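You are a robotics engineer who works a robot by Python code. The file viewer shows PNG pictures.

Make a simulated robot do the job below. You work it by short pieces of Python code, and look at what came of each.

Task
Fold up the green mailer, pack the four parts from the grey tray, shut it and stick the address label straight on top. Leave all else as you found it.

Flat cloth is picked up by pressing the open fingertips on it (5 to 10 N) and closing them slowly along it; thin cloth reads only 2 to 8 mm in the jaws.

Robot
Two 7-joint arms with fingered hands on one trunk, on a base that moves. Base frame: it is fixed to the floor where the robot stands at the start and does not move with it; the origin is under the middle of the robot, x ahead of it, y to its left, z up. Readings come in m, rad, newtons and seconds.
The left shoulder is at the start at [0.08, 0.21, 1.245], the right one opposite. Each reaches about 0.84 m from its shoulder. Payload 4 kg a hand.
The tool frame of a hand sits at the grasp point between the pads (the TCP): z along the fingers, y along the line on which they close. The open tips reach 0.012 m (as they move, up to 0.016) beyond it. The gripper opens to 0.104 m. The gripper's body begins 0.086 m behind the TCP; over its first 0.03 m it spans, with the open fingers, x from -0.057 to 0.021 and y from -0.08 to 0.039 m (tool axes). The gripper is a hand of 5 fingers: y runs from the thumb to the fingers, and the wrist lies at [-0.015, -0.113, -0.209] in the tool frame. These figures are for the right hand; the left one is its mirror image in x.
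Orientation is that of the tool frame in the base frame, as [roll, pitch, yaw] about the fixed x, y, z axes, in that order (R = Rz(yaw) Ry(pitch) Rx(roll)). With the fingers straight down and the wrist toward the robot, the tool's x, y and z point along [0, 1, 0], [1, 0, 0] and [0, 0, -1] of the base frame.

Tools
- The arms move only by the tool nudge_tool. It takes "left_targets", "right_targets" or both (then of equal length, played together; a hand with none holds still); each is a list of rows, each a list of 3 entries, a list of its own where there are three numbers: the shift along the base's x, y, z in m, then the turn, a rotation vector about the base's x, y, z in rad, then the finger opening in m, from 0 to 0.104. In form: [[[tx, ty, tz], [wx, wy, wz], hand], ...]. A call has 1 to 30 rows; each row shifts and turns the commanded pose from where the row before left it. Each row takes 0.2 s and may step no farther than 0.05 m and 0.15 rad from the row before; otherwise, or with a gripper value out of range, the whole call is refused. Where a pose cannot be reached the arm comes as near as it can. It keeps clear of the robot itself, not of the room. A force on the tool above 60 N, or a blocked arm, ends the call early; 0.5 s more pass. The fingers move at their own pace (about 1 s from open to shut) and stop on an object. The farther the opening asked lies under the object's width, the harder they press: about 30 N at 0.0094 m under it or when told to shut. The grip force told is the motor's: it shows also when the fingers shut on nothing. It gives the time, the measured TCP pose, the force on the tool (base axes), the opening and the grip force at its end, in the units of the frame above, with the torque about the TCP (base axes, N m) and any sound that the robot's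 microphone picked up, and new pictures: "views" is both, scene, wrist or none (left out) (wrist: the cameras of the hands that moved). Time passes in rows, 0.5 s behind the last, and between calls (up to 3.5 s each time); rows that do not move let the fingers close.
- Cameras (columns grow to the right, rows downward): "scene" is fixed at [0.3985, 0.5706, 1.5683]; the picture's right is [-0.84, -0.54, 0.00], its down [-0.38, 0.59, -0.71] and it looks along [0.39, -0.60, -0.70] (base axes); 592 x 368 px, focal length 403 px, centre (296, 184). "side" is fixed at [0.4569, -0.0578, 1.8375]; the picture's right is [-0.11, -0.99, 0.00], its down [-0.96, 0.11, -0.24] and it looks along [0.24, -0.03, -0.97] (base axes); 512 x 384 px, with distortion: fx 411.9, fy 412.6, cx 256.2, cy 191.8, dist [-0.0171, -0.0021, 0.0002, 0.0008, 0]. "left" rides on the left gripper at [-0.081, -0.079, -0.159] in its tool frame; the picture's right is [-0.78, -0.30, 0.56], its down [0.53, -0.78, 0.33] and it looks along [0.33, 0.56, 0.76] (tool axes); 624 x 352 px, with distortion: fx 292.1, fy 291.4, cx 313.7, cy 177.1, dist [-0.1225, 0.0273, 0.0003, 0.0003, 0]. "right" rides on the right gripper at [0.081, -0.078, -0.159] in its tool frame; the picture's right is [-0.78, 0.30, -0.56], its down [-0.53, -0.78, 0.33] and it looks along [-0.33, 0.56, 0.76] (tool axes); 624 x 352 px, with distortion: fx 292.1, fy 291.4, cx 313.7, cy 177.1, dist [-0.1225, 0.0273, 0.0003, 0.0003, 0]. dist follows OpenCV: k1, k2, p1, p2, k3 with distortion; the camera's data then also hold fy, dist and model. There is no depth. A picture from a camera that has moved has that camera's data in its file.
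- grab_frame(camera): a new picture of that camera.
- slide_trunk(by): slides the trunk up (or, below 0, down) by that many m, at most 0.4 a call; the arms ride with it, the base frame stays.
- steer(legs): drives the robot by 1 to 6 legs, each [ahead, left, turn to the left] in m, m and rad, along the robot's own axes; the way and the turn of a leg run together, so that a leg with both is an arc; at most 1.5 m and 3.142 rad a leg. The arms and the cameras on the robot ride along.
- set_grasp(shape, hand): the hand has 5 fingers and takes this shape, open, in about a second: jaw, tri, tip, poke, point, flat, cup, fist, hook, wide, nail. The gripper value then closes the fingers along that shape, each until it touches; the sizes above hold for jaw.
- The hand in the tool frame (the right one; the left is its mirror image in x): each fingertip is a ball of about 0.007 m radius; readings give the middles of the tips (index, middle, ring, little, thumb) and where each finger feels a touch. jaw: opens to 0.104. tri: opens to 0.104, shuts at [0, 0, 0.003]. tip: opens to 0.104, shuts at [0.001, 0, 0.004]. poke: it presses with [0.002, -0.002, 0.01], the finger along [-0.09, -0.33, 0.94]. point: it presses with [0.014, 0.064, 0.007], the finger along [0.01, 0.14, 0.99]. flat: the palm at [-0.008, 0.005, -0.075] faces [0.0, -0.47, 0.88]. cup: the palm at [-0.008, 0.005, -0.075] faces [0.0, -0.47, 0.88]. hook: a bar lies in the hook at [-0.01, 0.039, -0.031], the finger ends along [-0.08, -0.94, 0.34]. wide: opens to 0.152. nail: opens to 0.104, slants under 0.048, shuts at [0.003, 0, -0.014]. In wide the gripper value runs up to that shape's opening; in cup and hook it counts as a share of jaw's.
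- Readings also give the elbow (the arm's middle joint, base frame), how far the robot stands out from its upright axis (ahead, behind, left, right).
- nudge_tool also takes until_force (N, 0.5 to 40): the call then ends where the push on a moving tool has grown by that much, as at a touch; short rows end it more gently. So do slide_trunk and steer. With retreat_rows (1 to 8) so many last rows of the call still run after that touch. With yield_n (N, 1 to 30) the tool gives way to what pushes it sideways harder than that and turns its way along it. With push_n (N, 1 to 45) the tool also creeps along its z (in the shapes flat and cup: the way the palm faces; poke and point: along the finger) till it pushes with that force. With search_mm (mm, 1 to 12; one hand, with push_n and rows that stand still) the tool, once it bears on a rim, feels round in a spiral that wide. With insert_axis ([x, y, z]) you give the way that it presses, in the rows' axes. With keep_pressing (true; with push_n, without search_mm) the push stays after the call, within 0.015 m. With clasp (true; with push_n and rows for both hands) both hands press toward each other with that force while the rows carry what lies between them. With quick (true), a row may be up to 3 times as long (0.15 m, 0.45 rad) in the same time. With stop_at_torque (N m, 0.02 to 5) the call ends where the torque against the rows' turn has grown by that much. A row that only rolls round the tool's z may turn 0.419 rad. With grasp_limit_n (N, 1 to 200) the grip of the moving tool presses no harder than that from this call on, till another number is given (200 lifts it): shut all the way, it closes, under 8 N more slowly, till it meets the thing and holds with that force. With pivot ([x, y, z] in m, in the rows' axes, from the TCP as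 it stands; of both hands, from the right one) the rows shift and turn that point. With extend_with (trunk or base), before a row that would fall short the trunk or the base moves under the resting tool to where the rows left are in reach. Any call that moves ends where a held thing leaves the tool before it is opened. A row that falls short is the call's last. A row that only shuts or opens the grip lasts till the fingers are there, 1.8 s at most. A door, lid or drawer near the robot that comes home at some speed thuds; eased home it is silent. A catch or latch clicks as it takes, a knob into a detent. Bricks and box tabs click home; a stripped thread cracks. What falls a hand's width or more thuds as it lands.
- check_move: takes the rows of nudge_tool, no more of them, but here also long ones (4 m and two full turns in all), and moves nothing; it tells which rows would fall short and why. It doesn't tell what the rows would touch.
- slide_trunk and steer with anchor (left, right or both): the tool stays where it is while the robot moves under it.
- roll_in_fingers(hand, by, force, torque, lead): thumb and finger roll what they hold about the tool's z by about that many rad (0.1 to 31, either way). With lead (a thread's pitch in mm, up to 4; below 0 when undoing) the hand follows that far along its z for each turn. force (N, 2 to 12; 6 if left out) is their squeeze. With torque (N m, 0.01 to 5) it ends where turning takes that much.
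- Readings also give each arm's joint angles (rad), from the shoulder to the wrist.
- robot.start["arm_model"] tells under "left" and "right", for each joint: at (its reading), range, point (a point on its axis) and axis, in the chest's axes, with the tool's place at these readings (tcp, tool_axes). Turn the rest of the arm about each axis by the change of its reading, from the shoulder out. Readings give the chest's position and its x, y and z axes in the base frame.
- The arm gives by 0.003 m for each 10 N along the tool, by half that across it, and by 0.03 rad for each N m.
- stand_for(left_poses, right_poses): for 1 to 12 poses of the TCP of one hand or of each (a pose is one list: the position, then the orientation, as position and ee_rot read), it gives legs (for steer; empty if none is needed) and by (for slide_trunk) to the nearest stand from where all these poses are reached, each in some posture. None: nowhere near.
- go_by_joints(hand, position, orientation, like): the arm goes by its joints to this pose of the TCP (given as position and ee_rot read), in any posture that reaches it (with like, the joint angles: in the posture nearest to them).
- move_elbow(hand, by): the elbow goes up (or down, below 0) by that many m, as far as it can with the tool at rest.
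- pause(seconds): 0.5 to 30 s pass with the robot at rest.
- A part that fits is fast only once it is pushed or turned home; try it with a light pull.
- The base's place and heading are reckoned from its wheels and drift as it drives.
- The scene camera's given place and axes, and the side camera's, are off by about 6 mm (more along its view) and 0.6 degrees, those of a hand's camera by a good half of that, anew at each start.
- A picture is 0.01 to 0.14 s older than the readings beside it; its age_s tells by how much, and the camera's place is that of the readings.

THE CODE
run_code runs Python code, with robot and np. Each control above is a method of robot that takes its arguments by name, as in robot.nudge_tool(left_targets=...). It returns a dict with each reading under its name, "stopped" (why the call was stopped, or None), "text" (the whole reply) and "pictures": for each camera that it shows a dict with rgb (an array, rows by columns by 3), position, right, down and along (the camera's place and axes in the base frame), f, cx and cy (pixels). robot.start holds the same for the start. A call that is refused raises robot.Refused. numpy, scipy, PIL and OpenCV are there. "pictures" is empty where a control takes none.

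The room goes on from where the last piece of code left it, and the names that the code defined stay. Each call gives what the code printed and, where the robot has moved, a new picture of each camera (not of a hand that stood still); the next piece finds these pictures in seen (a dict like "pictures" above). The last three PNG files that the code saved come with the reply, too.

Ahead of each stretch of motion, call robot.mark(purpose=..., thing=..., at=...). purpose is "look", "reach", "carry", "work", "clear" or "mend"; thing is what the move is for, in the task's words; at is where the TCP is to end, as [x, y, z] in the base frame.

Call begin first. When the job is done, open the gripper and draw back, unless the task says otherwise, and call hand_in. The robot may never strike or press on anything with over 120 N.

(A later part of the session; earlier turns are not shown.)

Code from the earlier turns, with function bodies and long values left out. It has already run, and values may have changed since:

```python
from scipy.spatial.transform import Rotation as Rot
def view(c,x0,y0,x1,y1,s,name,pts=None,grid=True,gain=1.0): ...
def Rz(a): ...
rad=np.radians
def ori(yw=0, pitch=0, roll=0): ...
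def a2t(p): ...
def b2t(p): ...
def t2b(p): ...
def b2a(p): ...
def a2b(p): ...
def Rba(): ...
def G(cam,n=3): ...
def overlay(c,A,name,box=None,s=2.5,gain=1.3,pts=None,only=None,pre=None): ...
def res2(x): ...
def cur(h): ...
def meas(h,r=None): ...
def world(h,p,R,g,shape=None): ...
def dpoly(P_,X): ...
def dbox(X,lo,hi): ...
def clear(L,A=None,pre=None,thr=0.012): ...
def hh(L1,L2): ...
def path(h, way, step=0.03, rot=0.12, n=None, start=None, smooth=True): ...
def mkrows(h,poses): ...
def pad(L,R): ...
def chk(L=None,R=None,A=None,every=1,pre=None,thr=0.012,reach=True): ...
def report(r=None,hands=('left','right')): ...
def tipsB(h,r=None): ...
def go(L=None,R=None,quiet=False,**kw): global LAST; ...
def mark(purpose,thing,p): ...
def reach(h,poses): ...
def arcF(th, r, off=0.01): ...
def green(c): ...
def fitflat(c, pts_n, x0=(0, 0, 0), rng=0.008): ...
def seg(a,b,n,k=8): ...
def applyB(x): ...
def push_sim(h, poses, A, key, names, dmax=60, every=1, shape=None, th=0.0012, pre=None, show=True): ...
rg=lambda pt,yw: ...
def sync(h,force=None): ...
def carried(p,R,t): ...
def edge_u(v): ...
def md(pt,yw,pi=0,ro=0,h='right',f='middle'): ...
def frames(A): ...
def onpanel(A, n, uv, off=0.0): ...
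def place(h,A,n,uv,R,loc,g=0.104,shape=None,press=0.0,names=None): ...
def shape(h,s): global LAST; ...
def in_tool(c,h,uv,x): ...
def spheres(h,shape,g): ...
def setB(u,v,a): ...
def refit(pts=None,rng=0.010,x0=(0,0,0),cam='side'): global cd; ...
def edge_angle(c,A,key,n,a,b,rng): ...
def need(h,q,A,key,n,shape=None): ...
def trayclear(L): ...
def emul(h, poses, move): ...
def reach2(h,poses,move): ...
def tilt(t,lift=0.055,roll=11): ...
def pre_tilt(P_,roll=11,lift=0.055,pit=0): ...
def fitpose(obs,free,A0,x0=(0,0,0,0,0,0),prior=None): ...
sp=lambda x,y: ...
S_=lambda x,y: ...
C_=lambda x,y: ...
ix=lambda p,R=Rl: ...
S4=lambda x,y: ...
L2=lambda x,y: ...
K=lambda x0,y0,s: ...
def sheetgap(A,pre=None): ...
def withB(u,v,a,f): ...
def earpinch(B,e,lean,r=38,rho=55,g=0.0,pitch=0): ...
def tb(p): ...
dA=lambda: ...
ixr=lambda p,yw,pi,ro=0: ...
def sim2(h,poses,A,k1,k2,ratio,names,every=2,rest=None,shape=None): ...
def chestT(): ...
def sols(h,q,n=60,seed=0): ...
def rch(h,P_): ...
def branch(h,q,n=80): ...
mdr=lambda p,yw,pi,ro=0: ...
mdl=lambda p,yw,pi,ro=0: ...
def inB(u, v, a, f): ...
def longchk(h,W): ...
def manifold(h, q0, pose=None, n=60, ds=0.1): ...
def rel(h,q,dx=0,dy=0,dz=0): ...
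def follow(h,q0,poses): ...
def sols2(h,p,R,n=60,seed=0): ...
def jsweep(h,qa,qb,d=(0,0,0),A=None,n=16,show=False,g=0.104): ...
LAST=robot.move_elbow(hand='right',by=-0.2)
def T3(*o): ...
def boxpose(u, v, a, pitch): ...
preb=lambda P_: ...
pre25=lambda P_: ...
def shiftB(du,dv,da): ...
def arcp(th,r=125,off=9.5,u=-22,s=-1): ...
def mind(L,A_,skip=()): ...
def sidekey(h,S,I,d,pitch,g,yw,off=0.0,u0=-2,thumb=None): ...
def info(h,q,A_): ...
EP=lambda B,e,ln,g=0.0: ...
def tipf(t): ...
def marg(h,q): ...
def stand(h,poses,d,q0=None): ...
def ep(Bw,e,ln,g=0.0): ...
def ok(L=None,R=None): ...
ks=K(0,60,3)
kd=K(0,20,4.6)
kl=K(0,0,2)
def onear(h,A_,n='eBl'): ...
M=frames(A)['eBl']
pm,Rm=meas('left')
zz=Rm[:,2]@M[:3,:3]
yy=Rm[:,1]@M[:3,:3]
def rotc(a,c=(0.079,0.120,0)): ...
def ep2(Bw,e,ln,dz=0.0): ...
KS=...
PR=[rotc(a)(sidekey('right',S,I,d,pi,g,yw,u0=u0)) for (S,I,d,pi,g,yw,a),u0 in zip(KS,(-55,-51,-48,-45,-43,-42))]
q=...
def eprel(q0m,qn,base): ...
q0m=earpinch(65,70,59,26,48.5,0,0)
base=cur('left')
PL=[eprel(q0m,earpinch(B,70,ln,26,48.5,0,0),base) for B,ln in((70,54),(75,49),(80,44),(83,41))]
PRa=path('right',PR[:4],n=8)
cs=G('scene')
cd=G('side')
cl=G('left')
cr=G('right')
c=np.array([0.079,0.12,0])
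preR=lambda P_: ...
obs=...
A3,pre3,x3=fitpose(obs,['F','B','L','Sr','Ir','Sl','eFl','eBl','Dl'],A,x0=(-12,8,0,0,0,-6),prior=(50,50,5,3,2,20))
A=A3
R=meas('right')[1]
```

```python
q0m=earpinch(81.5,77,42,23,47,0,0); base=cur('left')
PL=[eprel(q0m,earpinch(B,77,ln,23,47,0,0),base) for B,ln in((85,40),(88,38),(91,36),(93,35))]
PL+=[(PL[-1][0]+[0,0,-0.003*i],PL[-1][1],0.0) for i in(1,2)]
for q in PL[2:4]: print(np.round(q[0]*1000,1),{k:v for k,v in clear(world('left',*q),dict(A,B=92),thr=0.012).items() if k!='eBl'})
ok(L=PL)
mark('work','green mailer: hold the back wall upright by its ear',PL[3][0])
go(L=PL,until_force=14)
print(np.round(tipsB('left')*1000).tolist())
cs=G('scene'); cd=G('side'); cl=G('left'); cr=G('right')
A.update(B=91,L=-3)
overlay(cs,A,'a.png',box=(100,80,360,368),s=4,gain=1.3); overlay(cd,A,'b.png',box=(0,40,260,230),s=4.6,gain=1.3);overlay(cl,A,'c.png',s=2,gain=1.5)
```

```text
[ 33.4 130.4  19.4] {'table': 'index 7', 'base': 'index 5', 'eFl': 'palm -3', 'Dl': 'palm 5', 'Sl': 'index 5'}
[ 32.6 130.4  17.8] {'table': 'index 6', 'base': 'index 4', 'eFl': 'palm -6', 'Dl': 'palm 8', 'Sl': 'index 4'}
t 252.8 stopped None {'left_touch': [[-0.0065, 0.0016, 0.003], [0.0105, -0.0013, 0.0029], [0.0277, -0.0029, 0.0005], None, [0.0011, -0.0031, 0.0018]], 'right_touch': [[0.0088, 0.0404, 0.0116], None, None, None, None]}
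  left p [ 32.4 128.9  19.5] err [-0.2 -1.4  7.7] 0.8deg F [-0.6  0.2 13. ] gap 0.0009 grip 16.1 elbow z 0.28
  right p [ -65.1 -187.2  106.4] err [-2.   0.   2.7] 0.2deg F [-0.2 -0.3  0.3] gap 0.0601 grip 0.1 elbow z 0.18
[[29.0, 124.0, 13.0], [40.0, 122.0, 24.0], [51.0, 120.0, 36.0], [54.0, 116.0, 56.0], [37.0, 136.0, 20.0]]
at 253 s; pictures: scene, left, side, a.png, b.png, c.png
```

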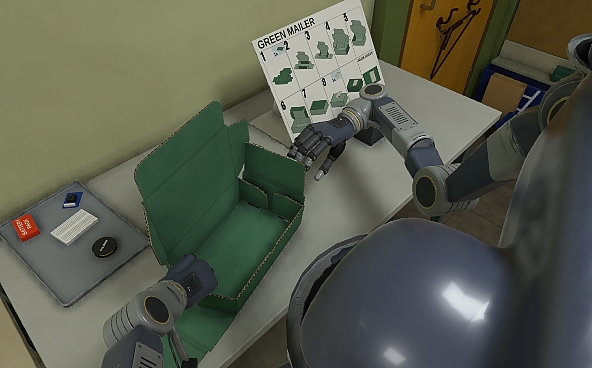

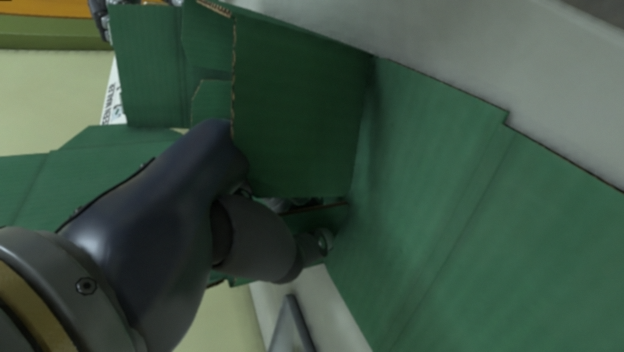

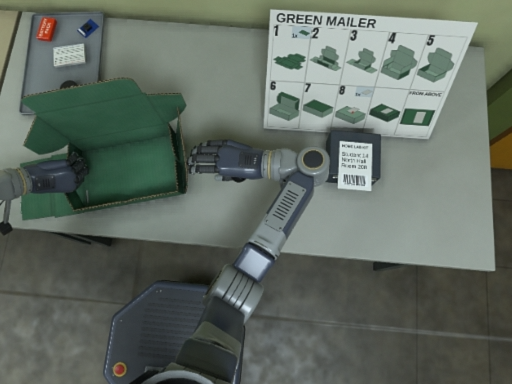

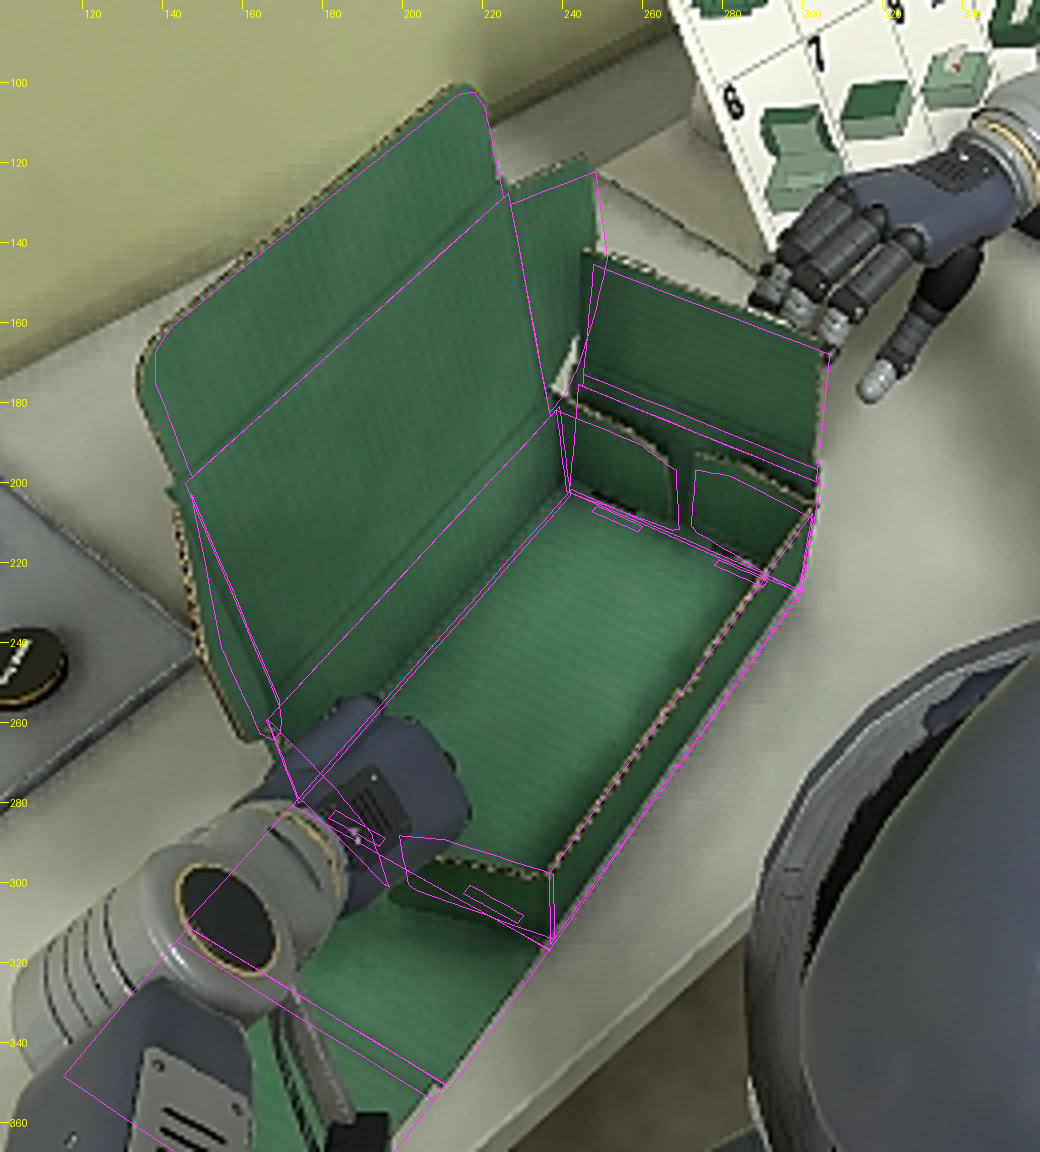

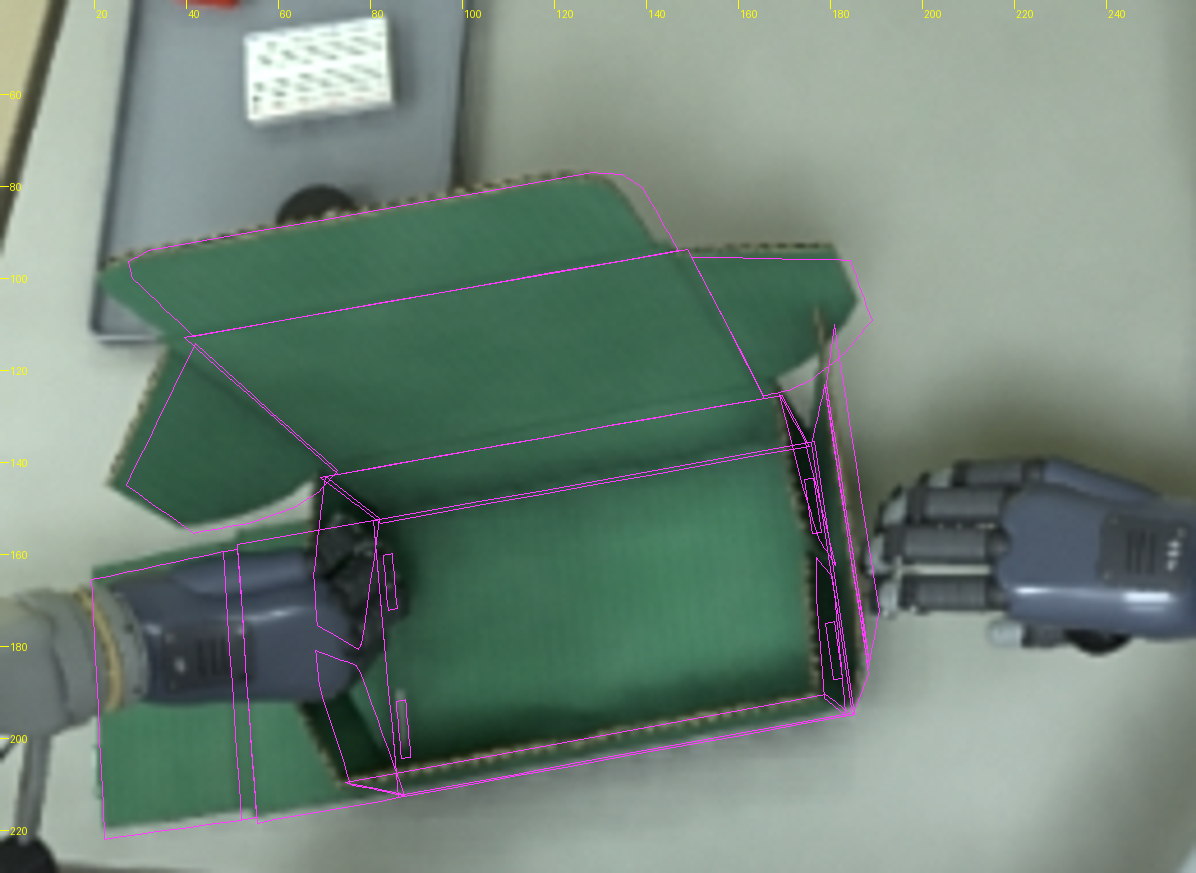

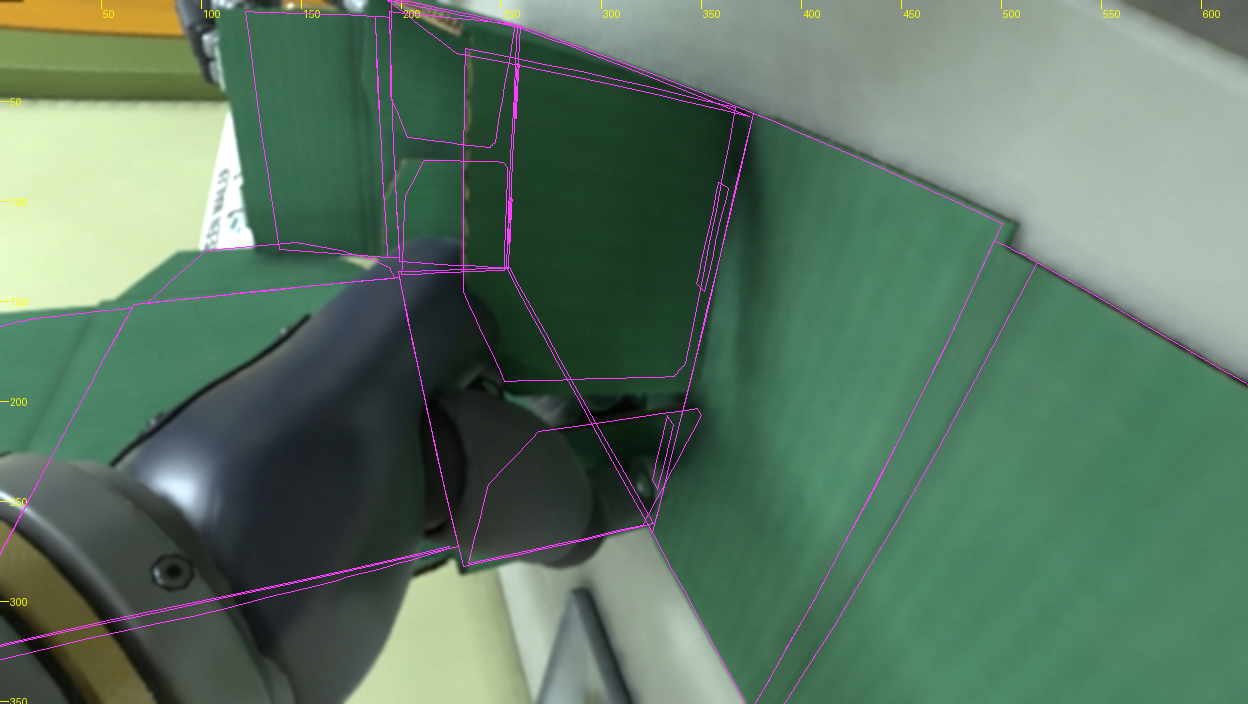

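```python
def thumbkey(h,pitch,g,zT,yw=88,u0=-28,vT=133):
    s=-1 if h=='right' else 1; R=ori(-s*yw,pitch,0); p=np.array([u0,s*vT,zT])/1000-R@[0,-0.008-g/2,0.003]; return (p,R,g)
def up_(q,dz): return (q[0]+[0,0,dz/1000],q[1],q[2])
way=[up_(sidekey('right',80,8,50,47,.06,78,u0=-52),5),up_(sidekey('right',88,18,50,50,.06,83,u0=-36),6),up_(sidekey('right',90,30,51,52,.06,86,u0=-29),6),thumbkey('right',52,.06,70,87),thumbkey('right',43,.06,57,88)]
for q in way: print(*info('right',q,dict(A,Sr=90,Ir=70,eFr=90,eBr=90)))
PR=path('right',way,step=0.016,rot=0.08); print(len(PR)); ok(R=PR)
ql=cur('left')
mark('work','green mailer: roll the right inner wall over the ears',PR[-1][0])
go(L=[(ql[0],ql[1],0.0)],R=PR,grasp_limit_n=200)
print(np.round(tipsB('right')*1000).tolist())
cs=G('scene'); cd=G('side'); cl=G('left'); cr=G('right')
A.update(Sr=90,Ir=68,F=86,eFr=90,eBr=90)
overlay(cs,A,'a.png',box=(180,100,360,280),s=5.5,gain=1.4); overlay(cd,A,'b.png',box=(0,40,260,230),s=4.6,gain=1.3);overlay(cr,A,'c.png',s=2,gain=1.5)
```

```text
tcp [ -52. -175.  111.] g 60 tip [-148.  135.] th [-198.   81.] {}
tcp [ -36. -146.  112.] g 60 tip [-119.  138.] th [-168.   81.] {}
tcp [ -29. -128.  109.] g 60 tip [-102.  135.] th [-149.   77.] {'Sr': 'thumb 20', 'Pr': 'thumb 20'}
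tcp [ -27. -112.  102.] g 60 tip [-86. 128.] th [-133.   70.] {'eFr': 'thumb 6', 'Sr': 'thumb 3', 'Pr': 'thumb 3', 'Ir': 'thumb 9'}
tcp [ -27. -107.   85.] g 60 tip [-78. 107.] th [-133.   57.] {'eFr': 'thumb 6', 'Sr': 'thumb 3', 'Pr': 'thumb 11', 'Ir': 'index 6'}
8
t 255.0 stopped None {'left_touch': [[-0.005, 0.0021, 0.0028], [0.0119, -0.0006, 0.0031], [0.0263, -0.0021, -0.0001], [0.043, -0.004, -0.0129], [0.0004, -0.002, 0.0011]], 'right_touch': [None, [-0.0069, 0.0358, 0.0115], None, None, None]}
  left p [ 31.8 128.8  18.4] err [-0.8 -1.6  6.6] 0.8deg F [ 0.4 -1.2 14. ] gap 0.0 grip 29.8 elbow z 0.28
  right p [ -28.6 -107.4   88.9] err [-1.5 -0.1  3.8] 0.4deg F [ 0.4 -1.5  1.8] gap 0.0601 grip 0.0 elbow z 0.20
[[-34.0, -77.0, 111.0], [-17.0, -79.0, 112.0], [-1.0, -80.0, 115.0], [16.0, -88.0, 124.0], [-30.0, -133.0, 62.0]]
at 255 s; pictures: scene, right, side, a.png, b.png, c.png
```

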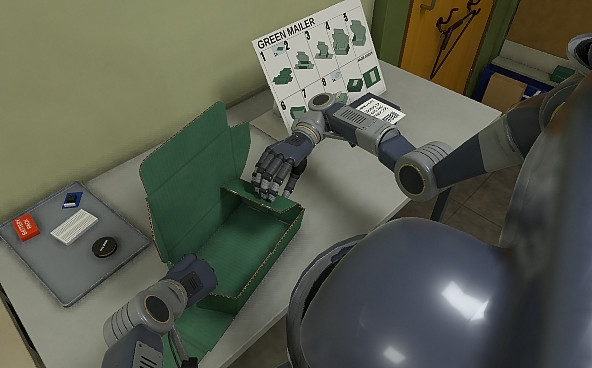

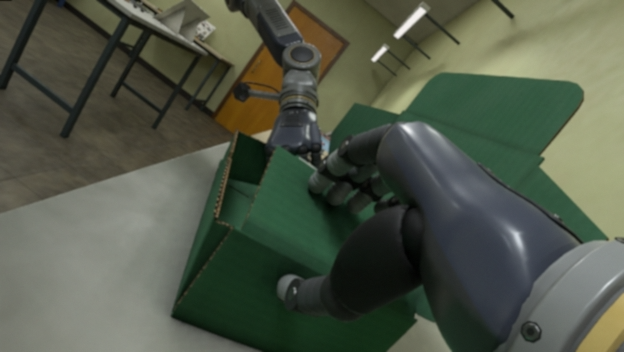

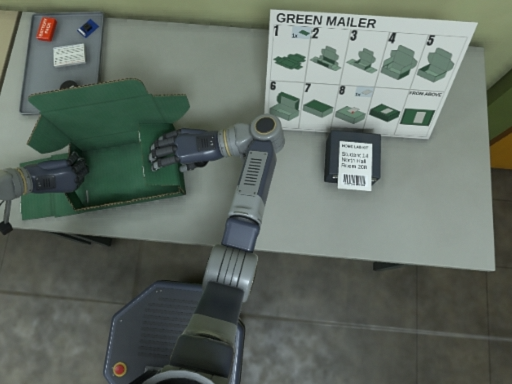

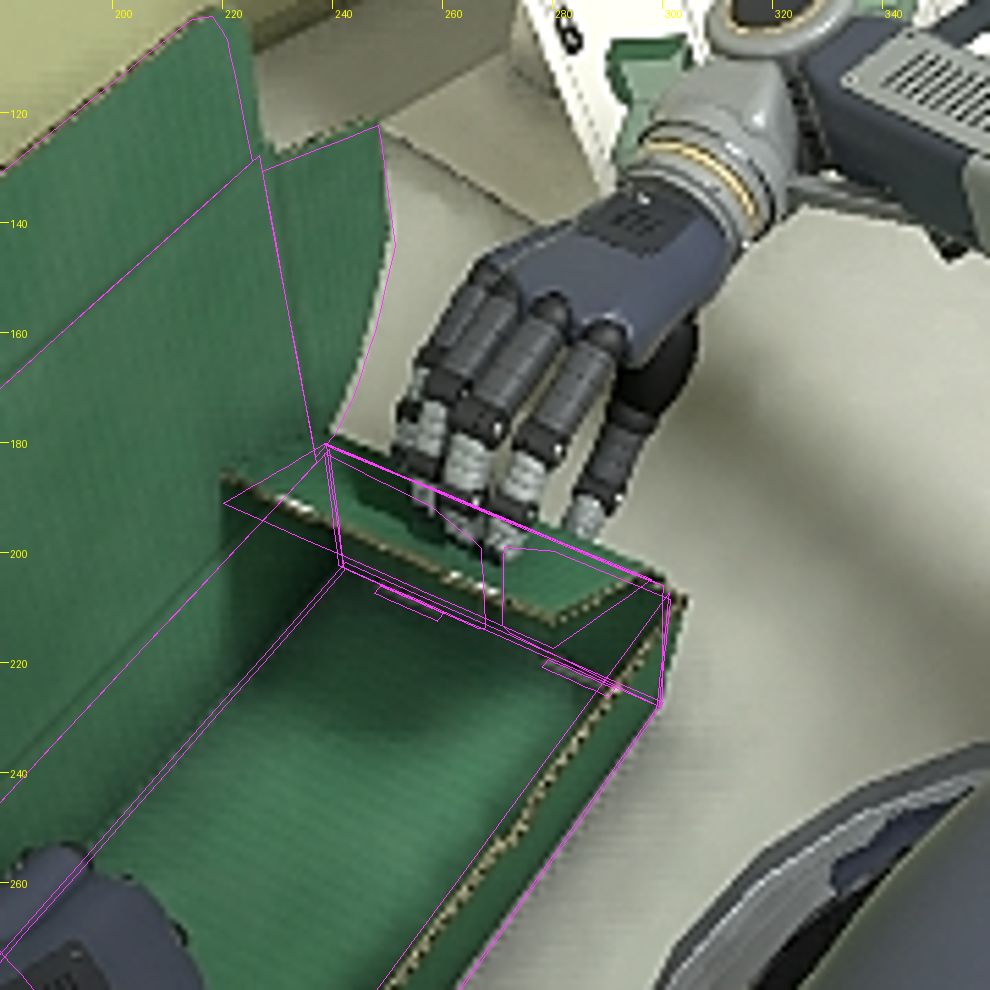

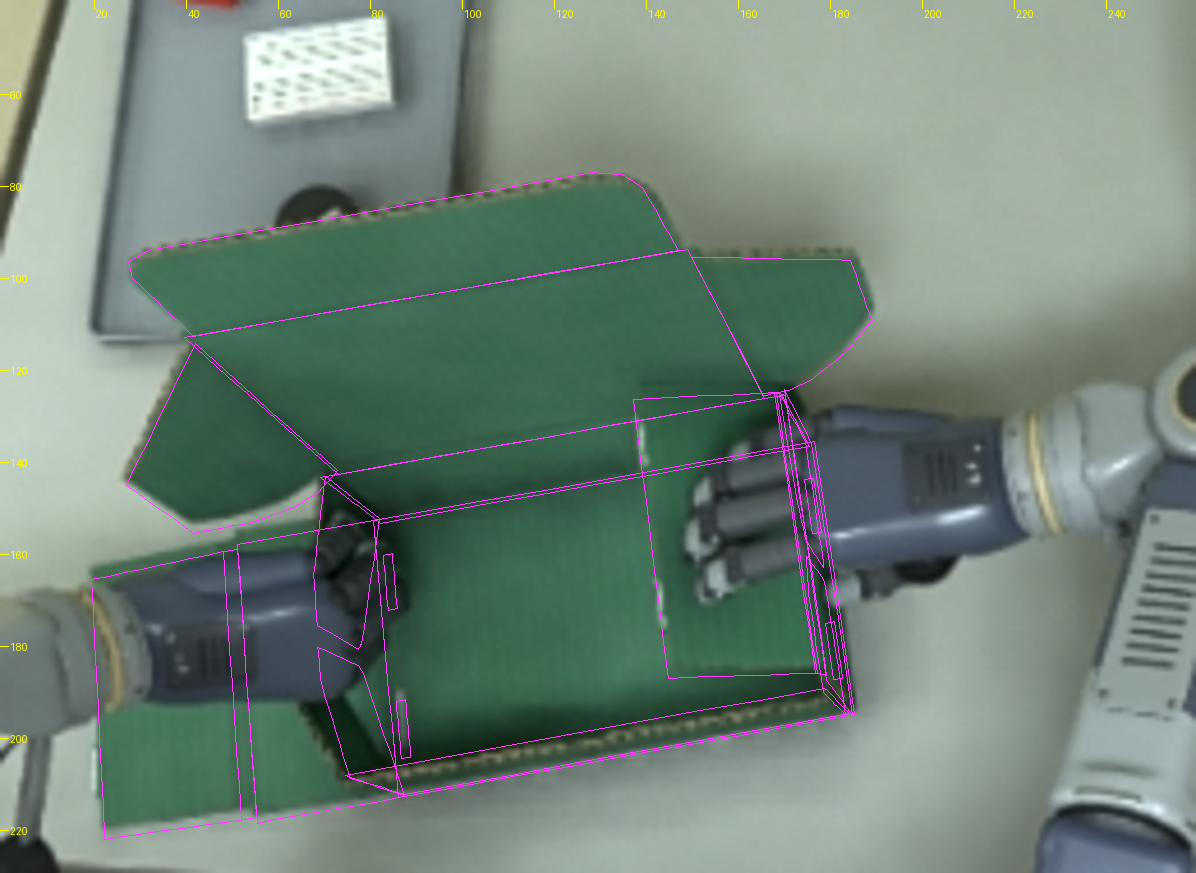

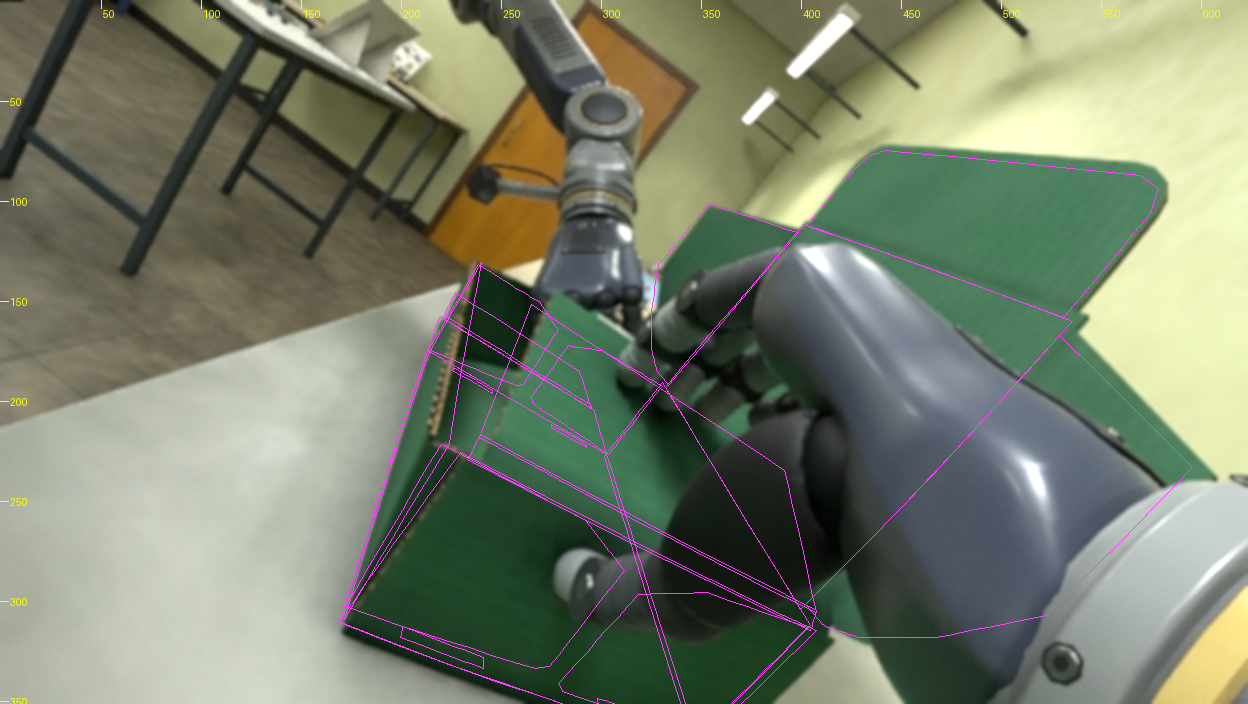

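```python
way=[thumbkey('right',37,.06,50,89),thumbkey('right',32,.06,45,89),thumbkey('right',26,.06,42,90),thumbkey('right',21,.056,39,90),thumbkey('right',15,.050,36,90),thumbkey('right',10,.044,34,90),thumbkey('right',6,.036,31,90),thumbkey('right',3,.028,28,90),thumbkey('right',1,.02,25,90),thumbkey('right',0,.012,23,90)]
for q,I in zip(way,(80,90,101,112,124,135,147,158,168,178)): print(*info('right',q,dict(A,Sr=90,Ir=I)))
ok(R=way)
mark('work','green mailer: roll the right inner wall down against the ears',way[-1][0])
go(R=way,until_force=20)
print(np.round(tipsB('right')*1000).tolist()); print([l for l in LAST['text'].split('\n') if 'sound' in l or 'click' in l])
cs=G('scene'); cd=G('side'); cl=G('left'); cr=G('right')
A.update(Sr=90,Ir=176,F=88)
overlay(cs,A,'a.png',box=(200,140,330,260),s=8,gain=1.6); overlay(cd,A,'b.png',box=(100,100,230,220),s=8,gain=1.5);overlay(cr,None,'c.png',s=2,gain=1.5)
```

```text
tcp [ -28. -104.   75.] g 60 tip [-73.  94.] th [-133.   50.] {'eFr': 'thumb 6', 'Sr': 'thumb 3', 'Pr': 'thumb 14', 'Ir': 'index 1'}
tcp [ -27. -102.   68.] g 60 tip [-69.  84.] th [-133.   45.] {'eFr': 'thumb 6', 'Sr': 'thumb 3', 'Pr': 'thumb 16', 'Ir': 'index -1'}
tcp [ -28. -100.   61.] g 60 tip [-65.  74.] th [-133.   42.] {'eFr': 'thumb 6', 'Sr': 'thumb 3', 'Pr': 'thumb 14', 'Ir': 'index -0'}
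tcp [ -28. -100.   55.] g 56 tip [-66.  64.] th [-133.   39.] {'eFr': 'thumb 6', 'Sr': 'thumb 3', 'Pr': 'thumb 13', 'Ir': 'index -0'}
tcp [ -28. -102.   47.] g 50 tip [-70.  52.] th [-133.   36.] {'eFr': 'thumb 6', 'Sr': 'thumb 3', 'Pr': 'thumb 13', 'Ir': 'middle -1'}
tcp [ -28. -104.   42.] g 44 tip [-75.  43.] th [-133.   34.] {'eFr': 'thumb 6', 'Sr': 'thumb 3', 'Pr': 'thumb 12', 'Ir': 'middle -0'}
tcp [ -28. -107.   37.] g 36 tip [-82.  35.] th [-133.   31.] {'eFr': 'thumb 6', 'Sr': 'thumb 3', 'Pr': 'thumb 11', 'Ir': 'index 0'}
tcp [ -28. -111.   32.] g 28 tip [-90.  29.] th [-133.   28.] {'eFr': 'thumb 6', 'Sr': 'thumb 3', 'Pr': 'thumb 10', 'Ir': 'index 1'}
tcp [ -28. -115.   28.] g 20 tip [-98.  25.] th [-133.   25.] {'table': 'thumb 18', 'base': 'index 18', 'eFr': 'thumb 6', 'eBr': 'little 13', 'Sr': 'thumb 3', 'Pr': 'thumb 9', 'Ir': 'index 1'}
tcp [ -28. -119.   26.] g 12 tip [-106.   22.] th [-133.   23.] {'table': 'thumb 17', 'base': 'index 15', 'eFr': 'index 5', 'eBr': 'little 5', 'Sr': 'thumb 3', 'Pr': 'thumb 11', 'Ir': 'index 2'}
t 258.4 stopped stopped in row 10 (right hand): the force on the tool changed by as much as was asked; the commanded pose now lies on the row's line, as far along as the tool got {'left_touch': [[-0.006, 0.0019, 0.0023], [0.0108, -0.0007, 0.0032], [0.0261, -0.0036, -0.0009], [0.0421, -0.0036, -0.0125], [-0.0001, -0.0025, 0.0017]], 'right_touch': [[0.0055, 0.0246, 0.0067], [-0.0126, 0.025, 0.0086], None, None, [0.0003, -0.0182, 0.0034]]}
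  left p [ 33.3 128.   20.3] err [ 0.7 -2.4  8.5] 1.1deg F [ 0.9 -0.9  3.2] gap 0.0 grip 29.6 elbow z 0.28
  right p [ -28.4 -108.5   43.2] err [0.1 0.  1. ] 0.0deg F [0.5 0.4 3.5] gap 0.0398 grip 5.2 elbow z 0.18
[[-35.0, -81.0, 40.0], [-18.0, -80.0, 40.0], [-1.0, -82.0, 44.0], [14.0, -83.0, 57.0], [-29.0, -133.0, 38.0]]
[]
at 258 s; pictures: scene, right, side, a.png, b.png, c.png
```

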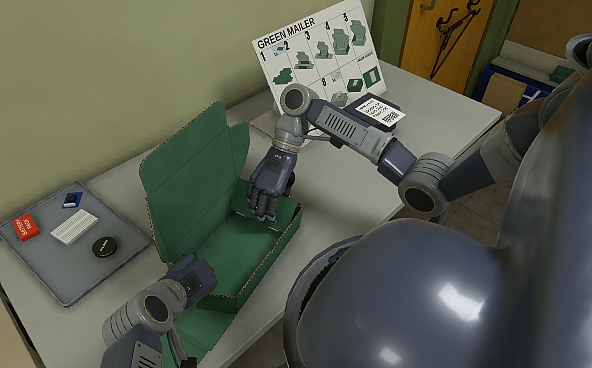

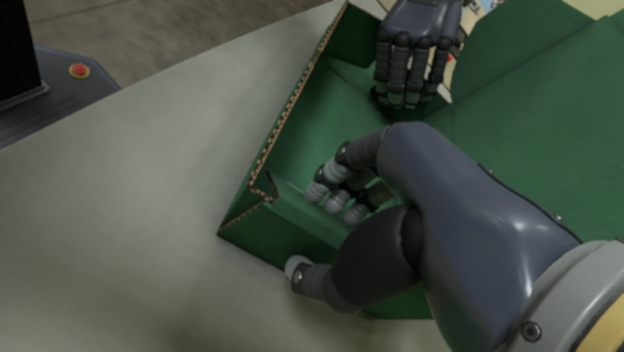

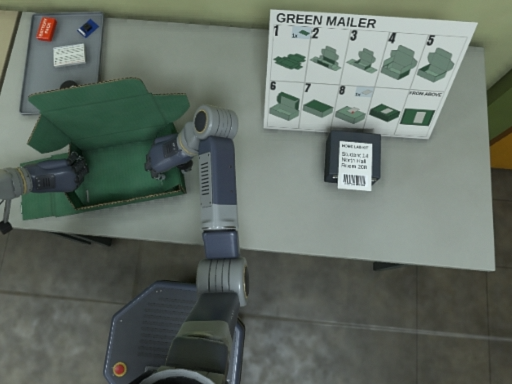

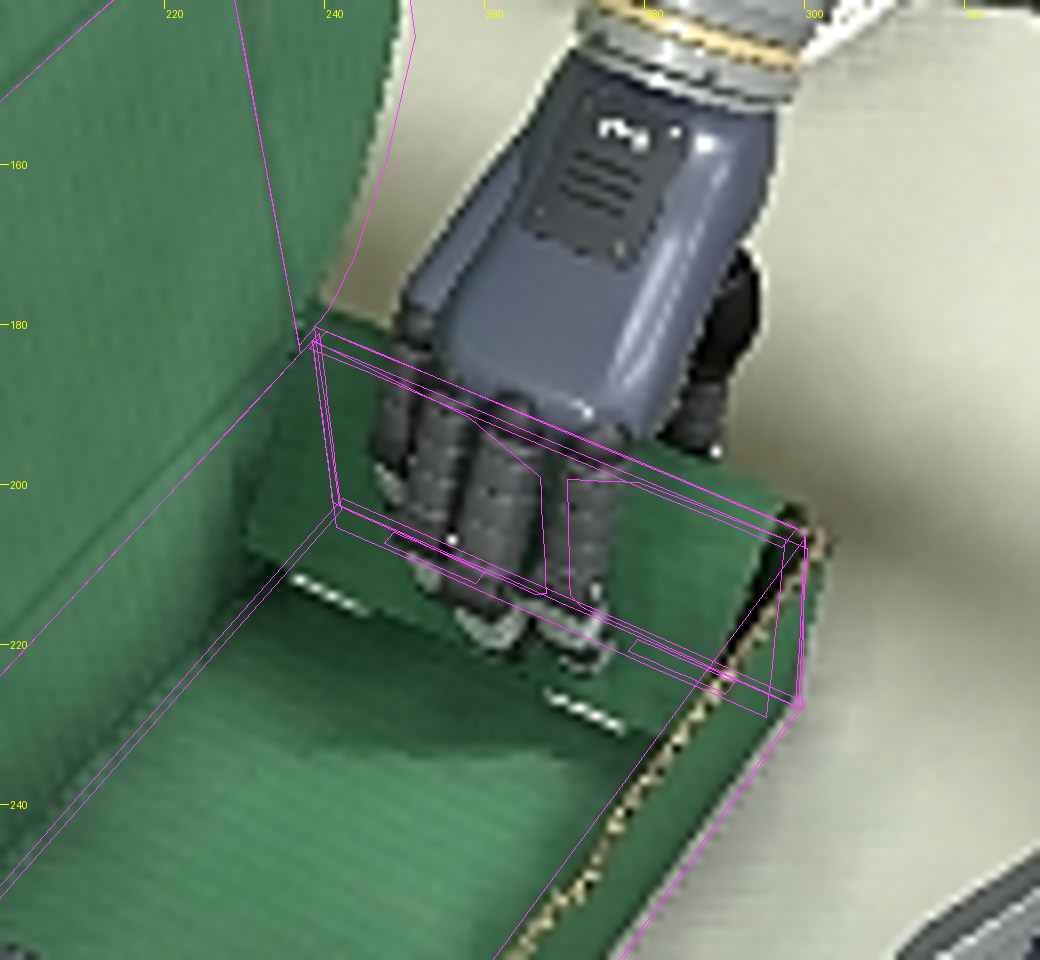

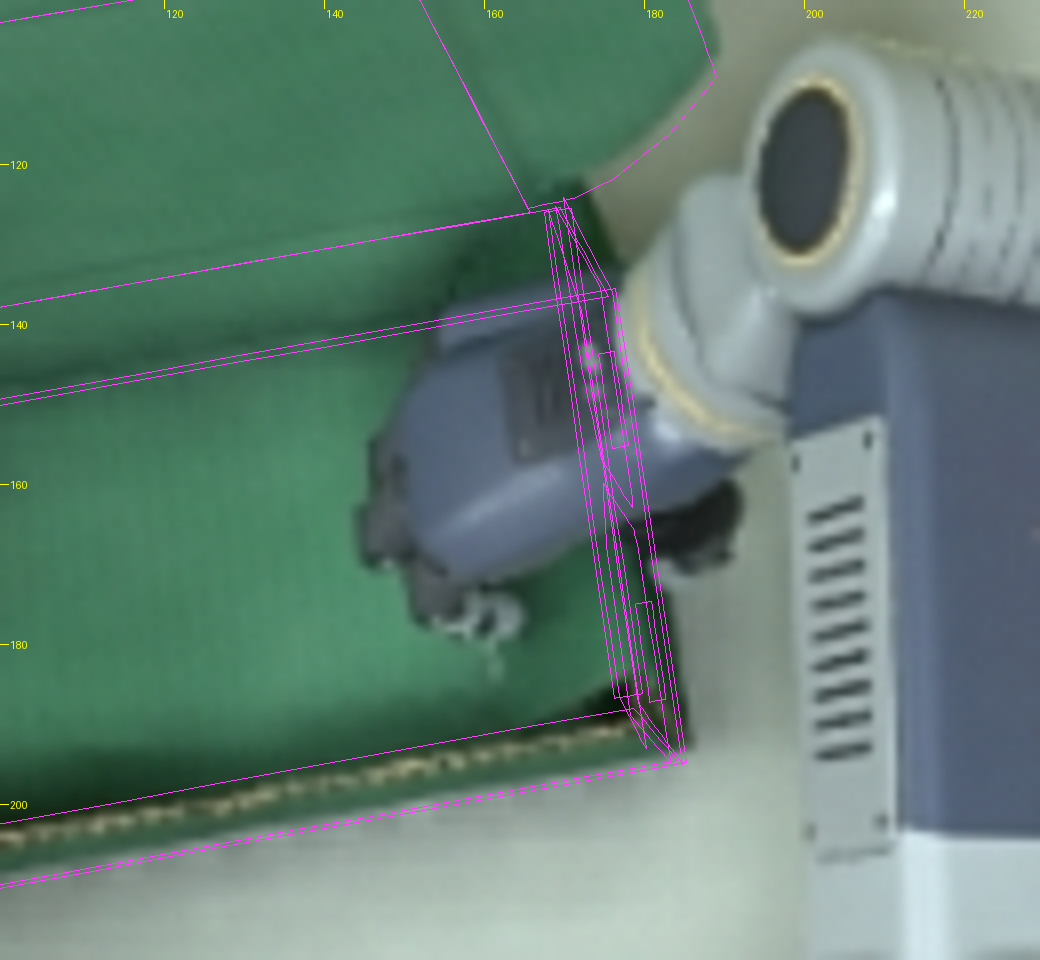

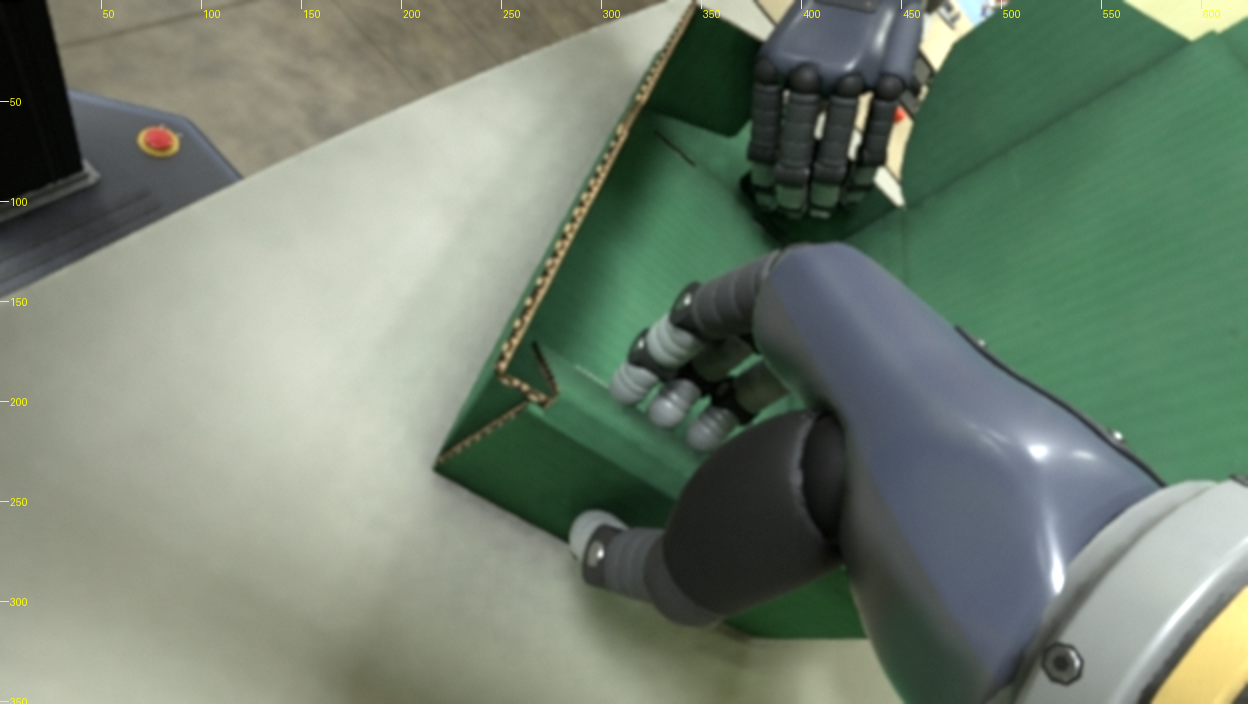

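```python
print([l for l in LAST['text'].split('\n') if any(w in l for w in('stop','gave','back','way','trunk','chest p'))])
sync('left'); report()
cr=G('right',6); cl=G('left',6); cs=G('scene',6); cd=G('side',6)
A.update(Ir=143,F=82,B=89)
view(cr,200,140,340,250,8,'a.png',gain=1.8); overlay(cr,A,'b.png',box=(190,100,400,330),s=4.5,gain=1.7); overlay(cl,A,'c.png',s=2,gain=1.8)
```

```text
['trunk travel left (down, up): [-0.665, 0.175]', 'chest position: [0.2888, 0.2785, 1.288]', "stopped in row 10 (right hand): the force on the tool changed by as much as was asked; the commanded pose now lies on the row's line, as far along as the tool got"]
t 258.4 stopped stopped in row 10 (right hand): the force on the tool changed by as much as was asked; the commanded pose now lies on the row's line, as far along as the tool got {'left_touch': [[-0.006, 0.0019, 0.0023], [0.0108, -0.0007, 0.0032], [0.0261, -0.0036, -0.0009], [0.0421, -0.0036, -0.0125], [-0.0001, -0.0025, 0.0017]], 'right_touch': [[0.0055, 0.0246, 0.0067], [-0.0126, 0.025, 0.0086], None, None, [0.0003, -0.0182, 0.0034]]}
  left p [ 33.3 128.   20.3] err [-0.  -0.1  0.7] 0.0deg F [ 0.9 -0.9  3.2] gap 0.0 grip 29.6 elbow z 0.28
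  right p [ -28.4 -108.5   43.2] err [0.1 0.  1. ] 0.0deg F [0.5 0.4 3.5] gap 0.0398 grip 5.2 elbow z 0.18
at 258 s; pictures: a.png, b.png, c.png
```

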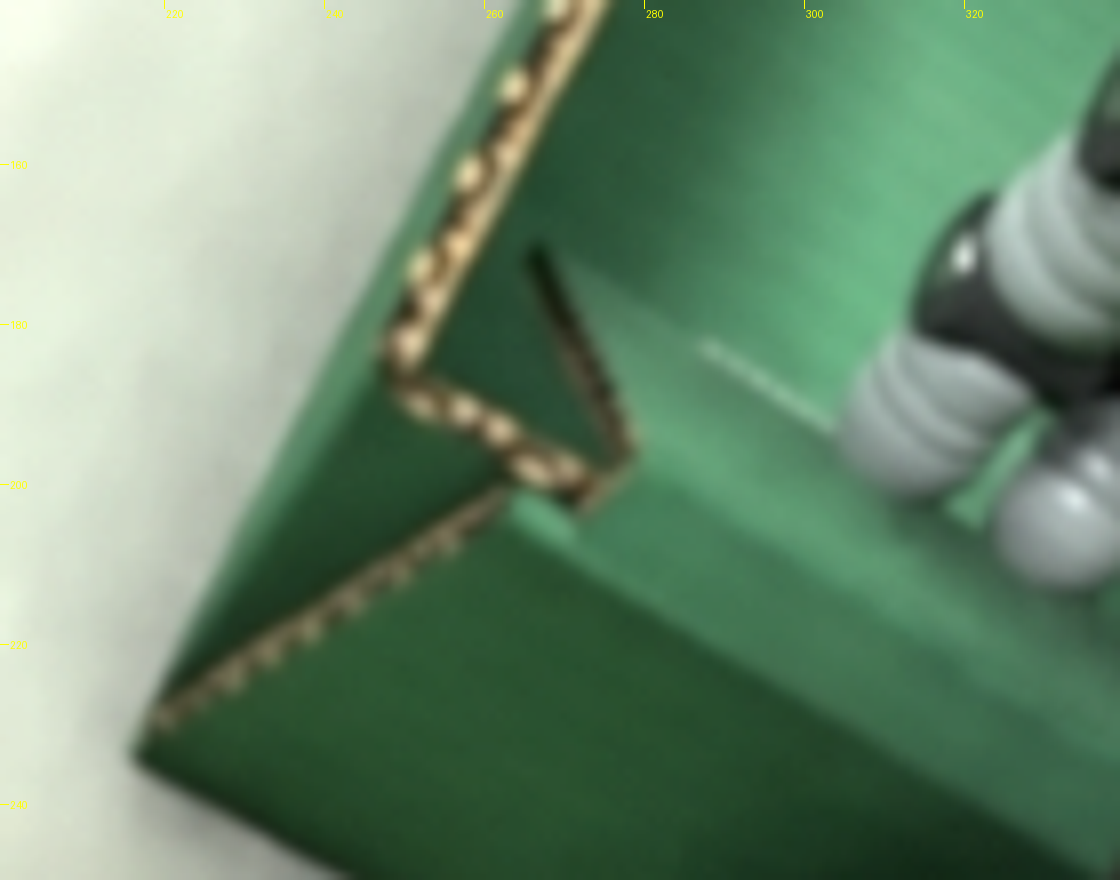

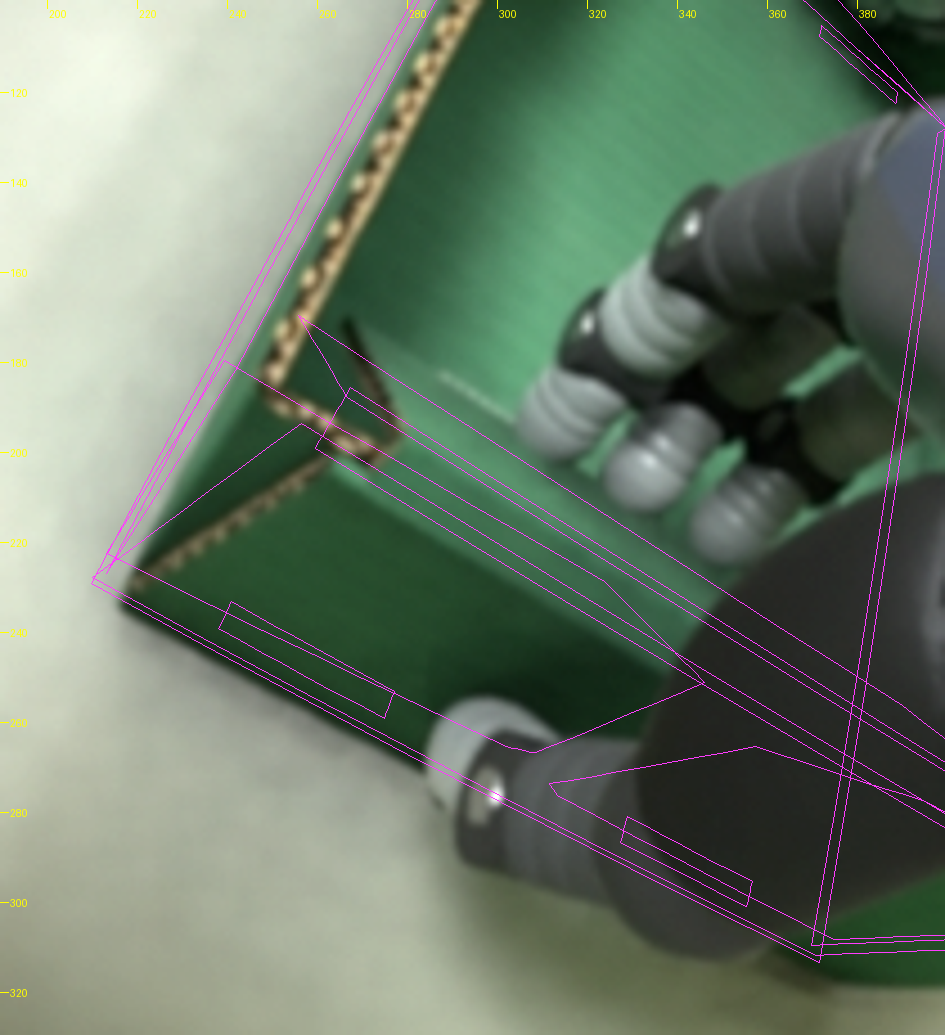

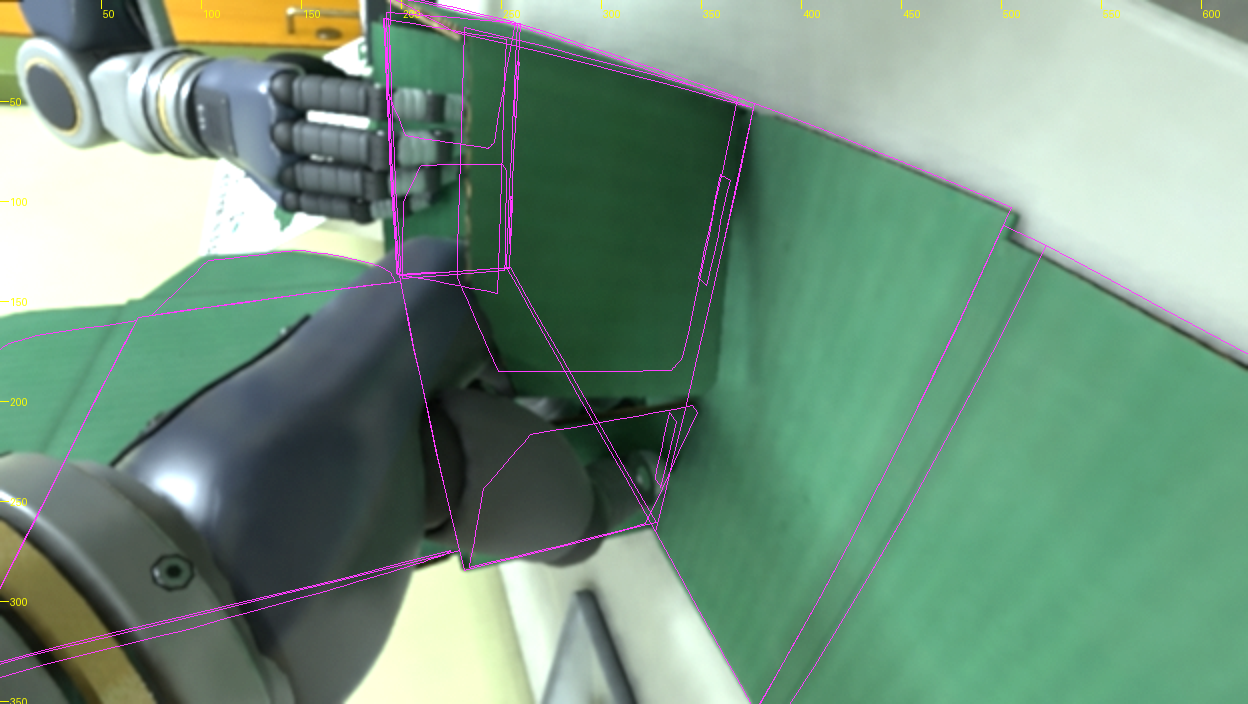

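```python
p,R=cur('right'); print('pitch',np.degrees(np.arcsin(R[2,1])),np.round(p*1000,1))
ql=cur('left')
way=[thumbkey('right',2,.036,35,90),thumbkey('right',1,.031,31,90),thumbkey('right',1,.026,28,90),thumbkey('right',0,.021,26,90),thumbkey('right',0,.016,24,90),thumbkey('right',0,.011,23,90),thumbkey('right',0,.006,22,90)]
way=[(q[0],q[1],g) for q,g in zip(way,(.036,.032,.027,.022,.017,.012,.006))]
way+=[way[-1]]*2
ok(R=way)
mark('work','green mailer: press the right inner wall out against the ears',way[-1][0])
go(L=[(ql[0]+[0,0,-0.004],ql[1],0.0)],R=way,grasp_limit_n=14)
print(np.round(tipsB('right')*1000).tolist()); print([l for l in LAST['text'].split('\n') if 'sound' in l or 'click' in l or 'heard' in l])
cs=G('scene'); cd=G('side'); cl=G('left'); cr=G('right')
view(cs,200,140,330,260,8,'a.png',gain=1.7); view(cr,190,100,400,330,4.5,'b.png',gain=1.8); view(cl,0,0,400,352,2.6,'c.png',gain=1.8)
```

```text
pitch 2.440172955040359 [ -28.5 -108.5   42.1]
t 260.4 stopped None {'left_mean force': [-0.16, -2.03, 8.83], 'left_touch': [[-0.0061, 0.0012, 0.0034], [0.0109, -0.0016, 0.0021], [0.0286, -0.0015, 0.0001], [0.0423, -0.0025, -0.0128], [0.0007, -0.0027, 0.0034]], 'right_mean force': [-0.92, 9.98, 19.01], 'right_touch': [[0.0056, 0.0272, 0.0066], [-0.0125, 0.0304, 0.0099], [-0.027, 0.023, 0.0023], None, [-0.0008, -0.016, 0.0029]]}
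  left p [ 32.1 128.2  18.3] err [-1.2  0.1  2.7] 0.3deg F [-0.1 -2.2  8.7] gap 0.0 grip 14.6 elbow z 0.27
  right p [ -26.8 -115.3   33.7] err [1.2 6.7 8.7] 1.6deg F [-0.7 11.3 18.8] gap 0.041 grip 5.0 elbow z 0.19
[[-33.0, -85.0, 31.0], [-16.0, -83.0, 30.0], [-0.0, -86.0, 35.0], [16.0, -92.0, 46.0], [-27.0, -137.0, 31.0]]
[]
at 260 s; pictures: scene, right, side, a.png, b.png, c.png
```

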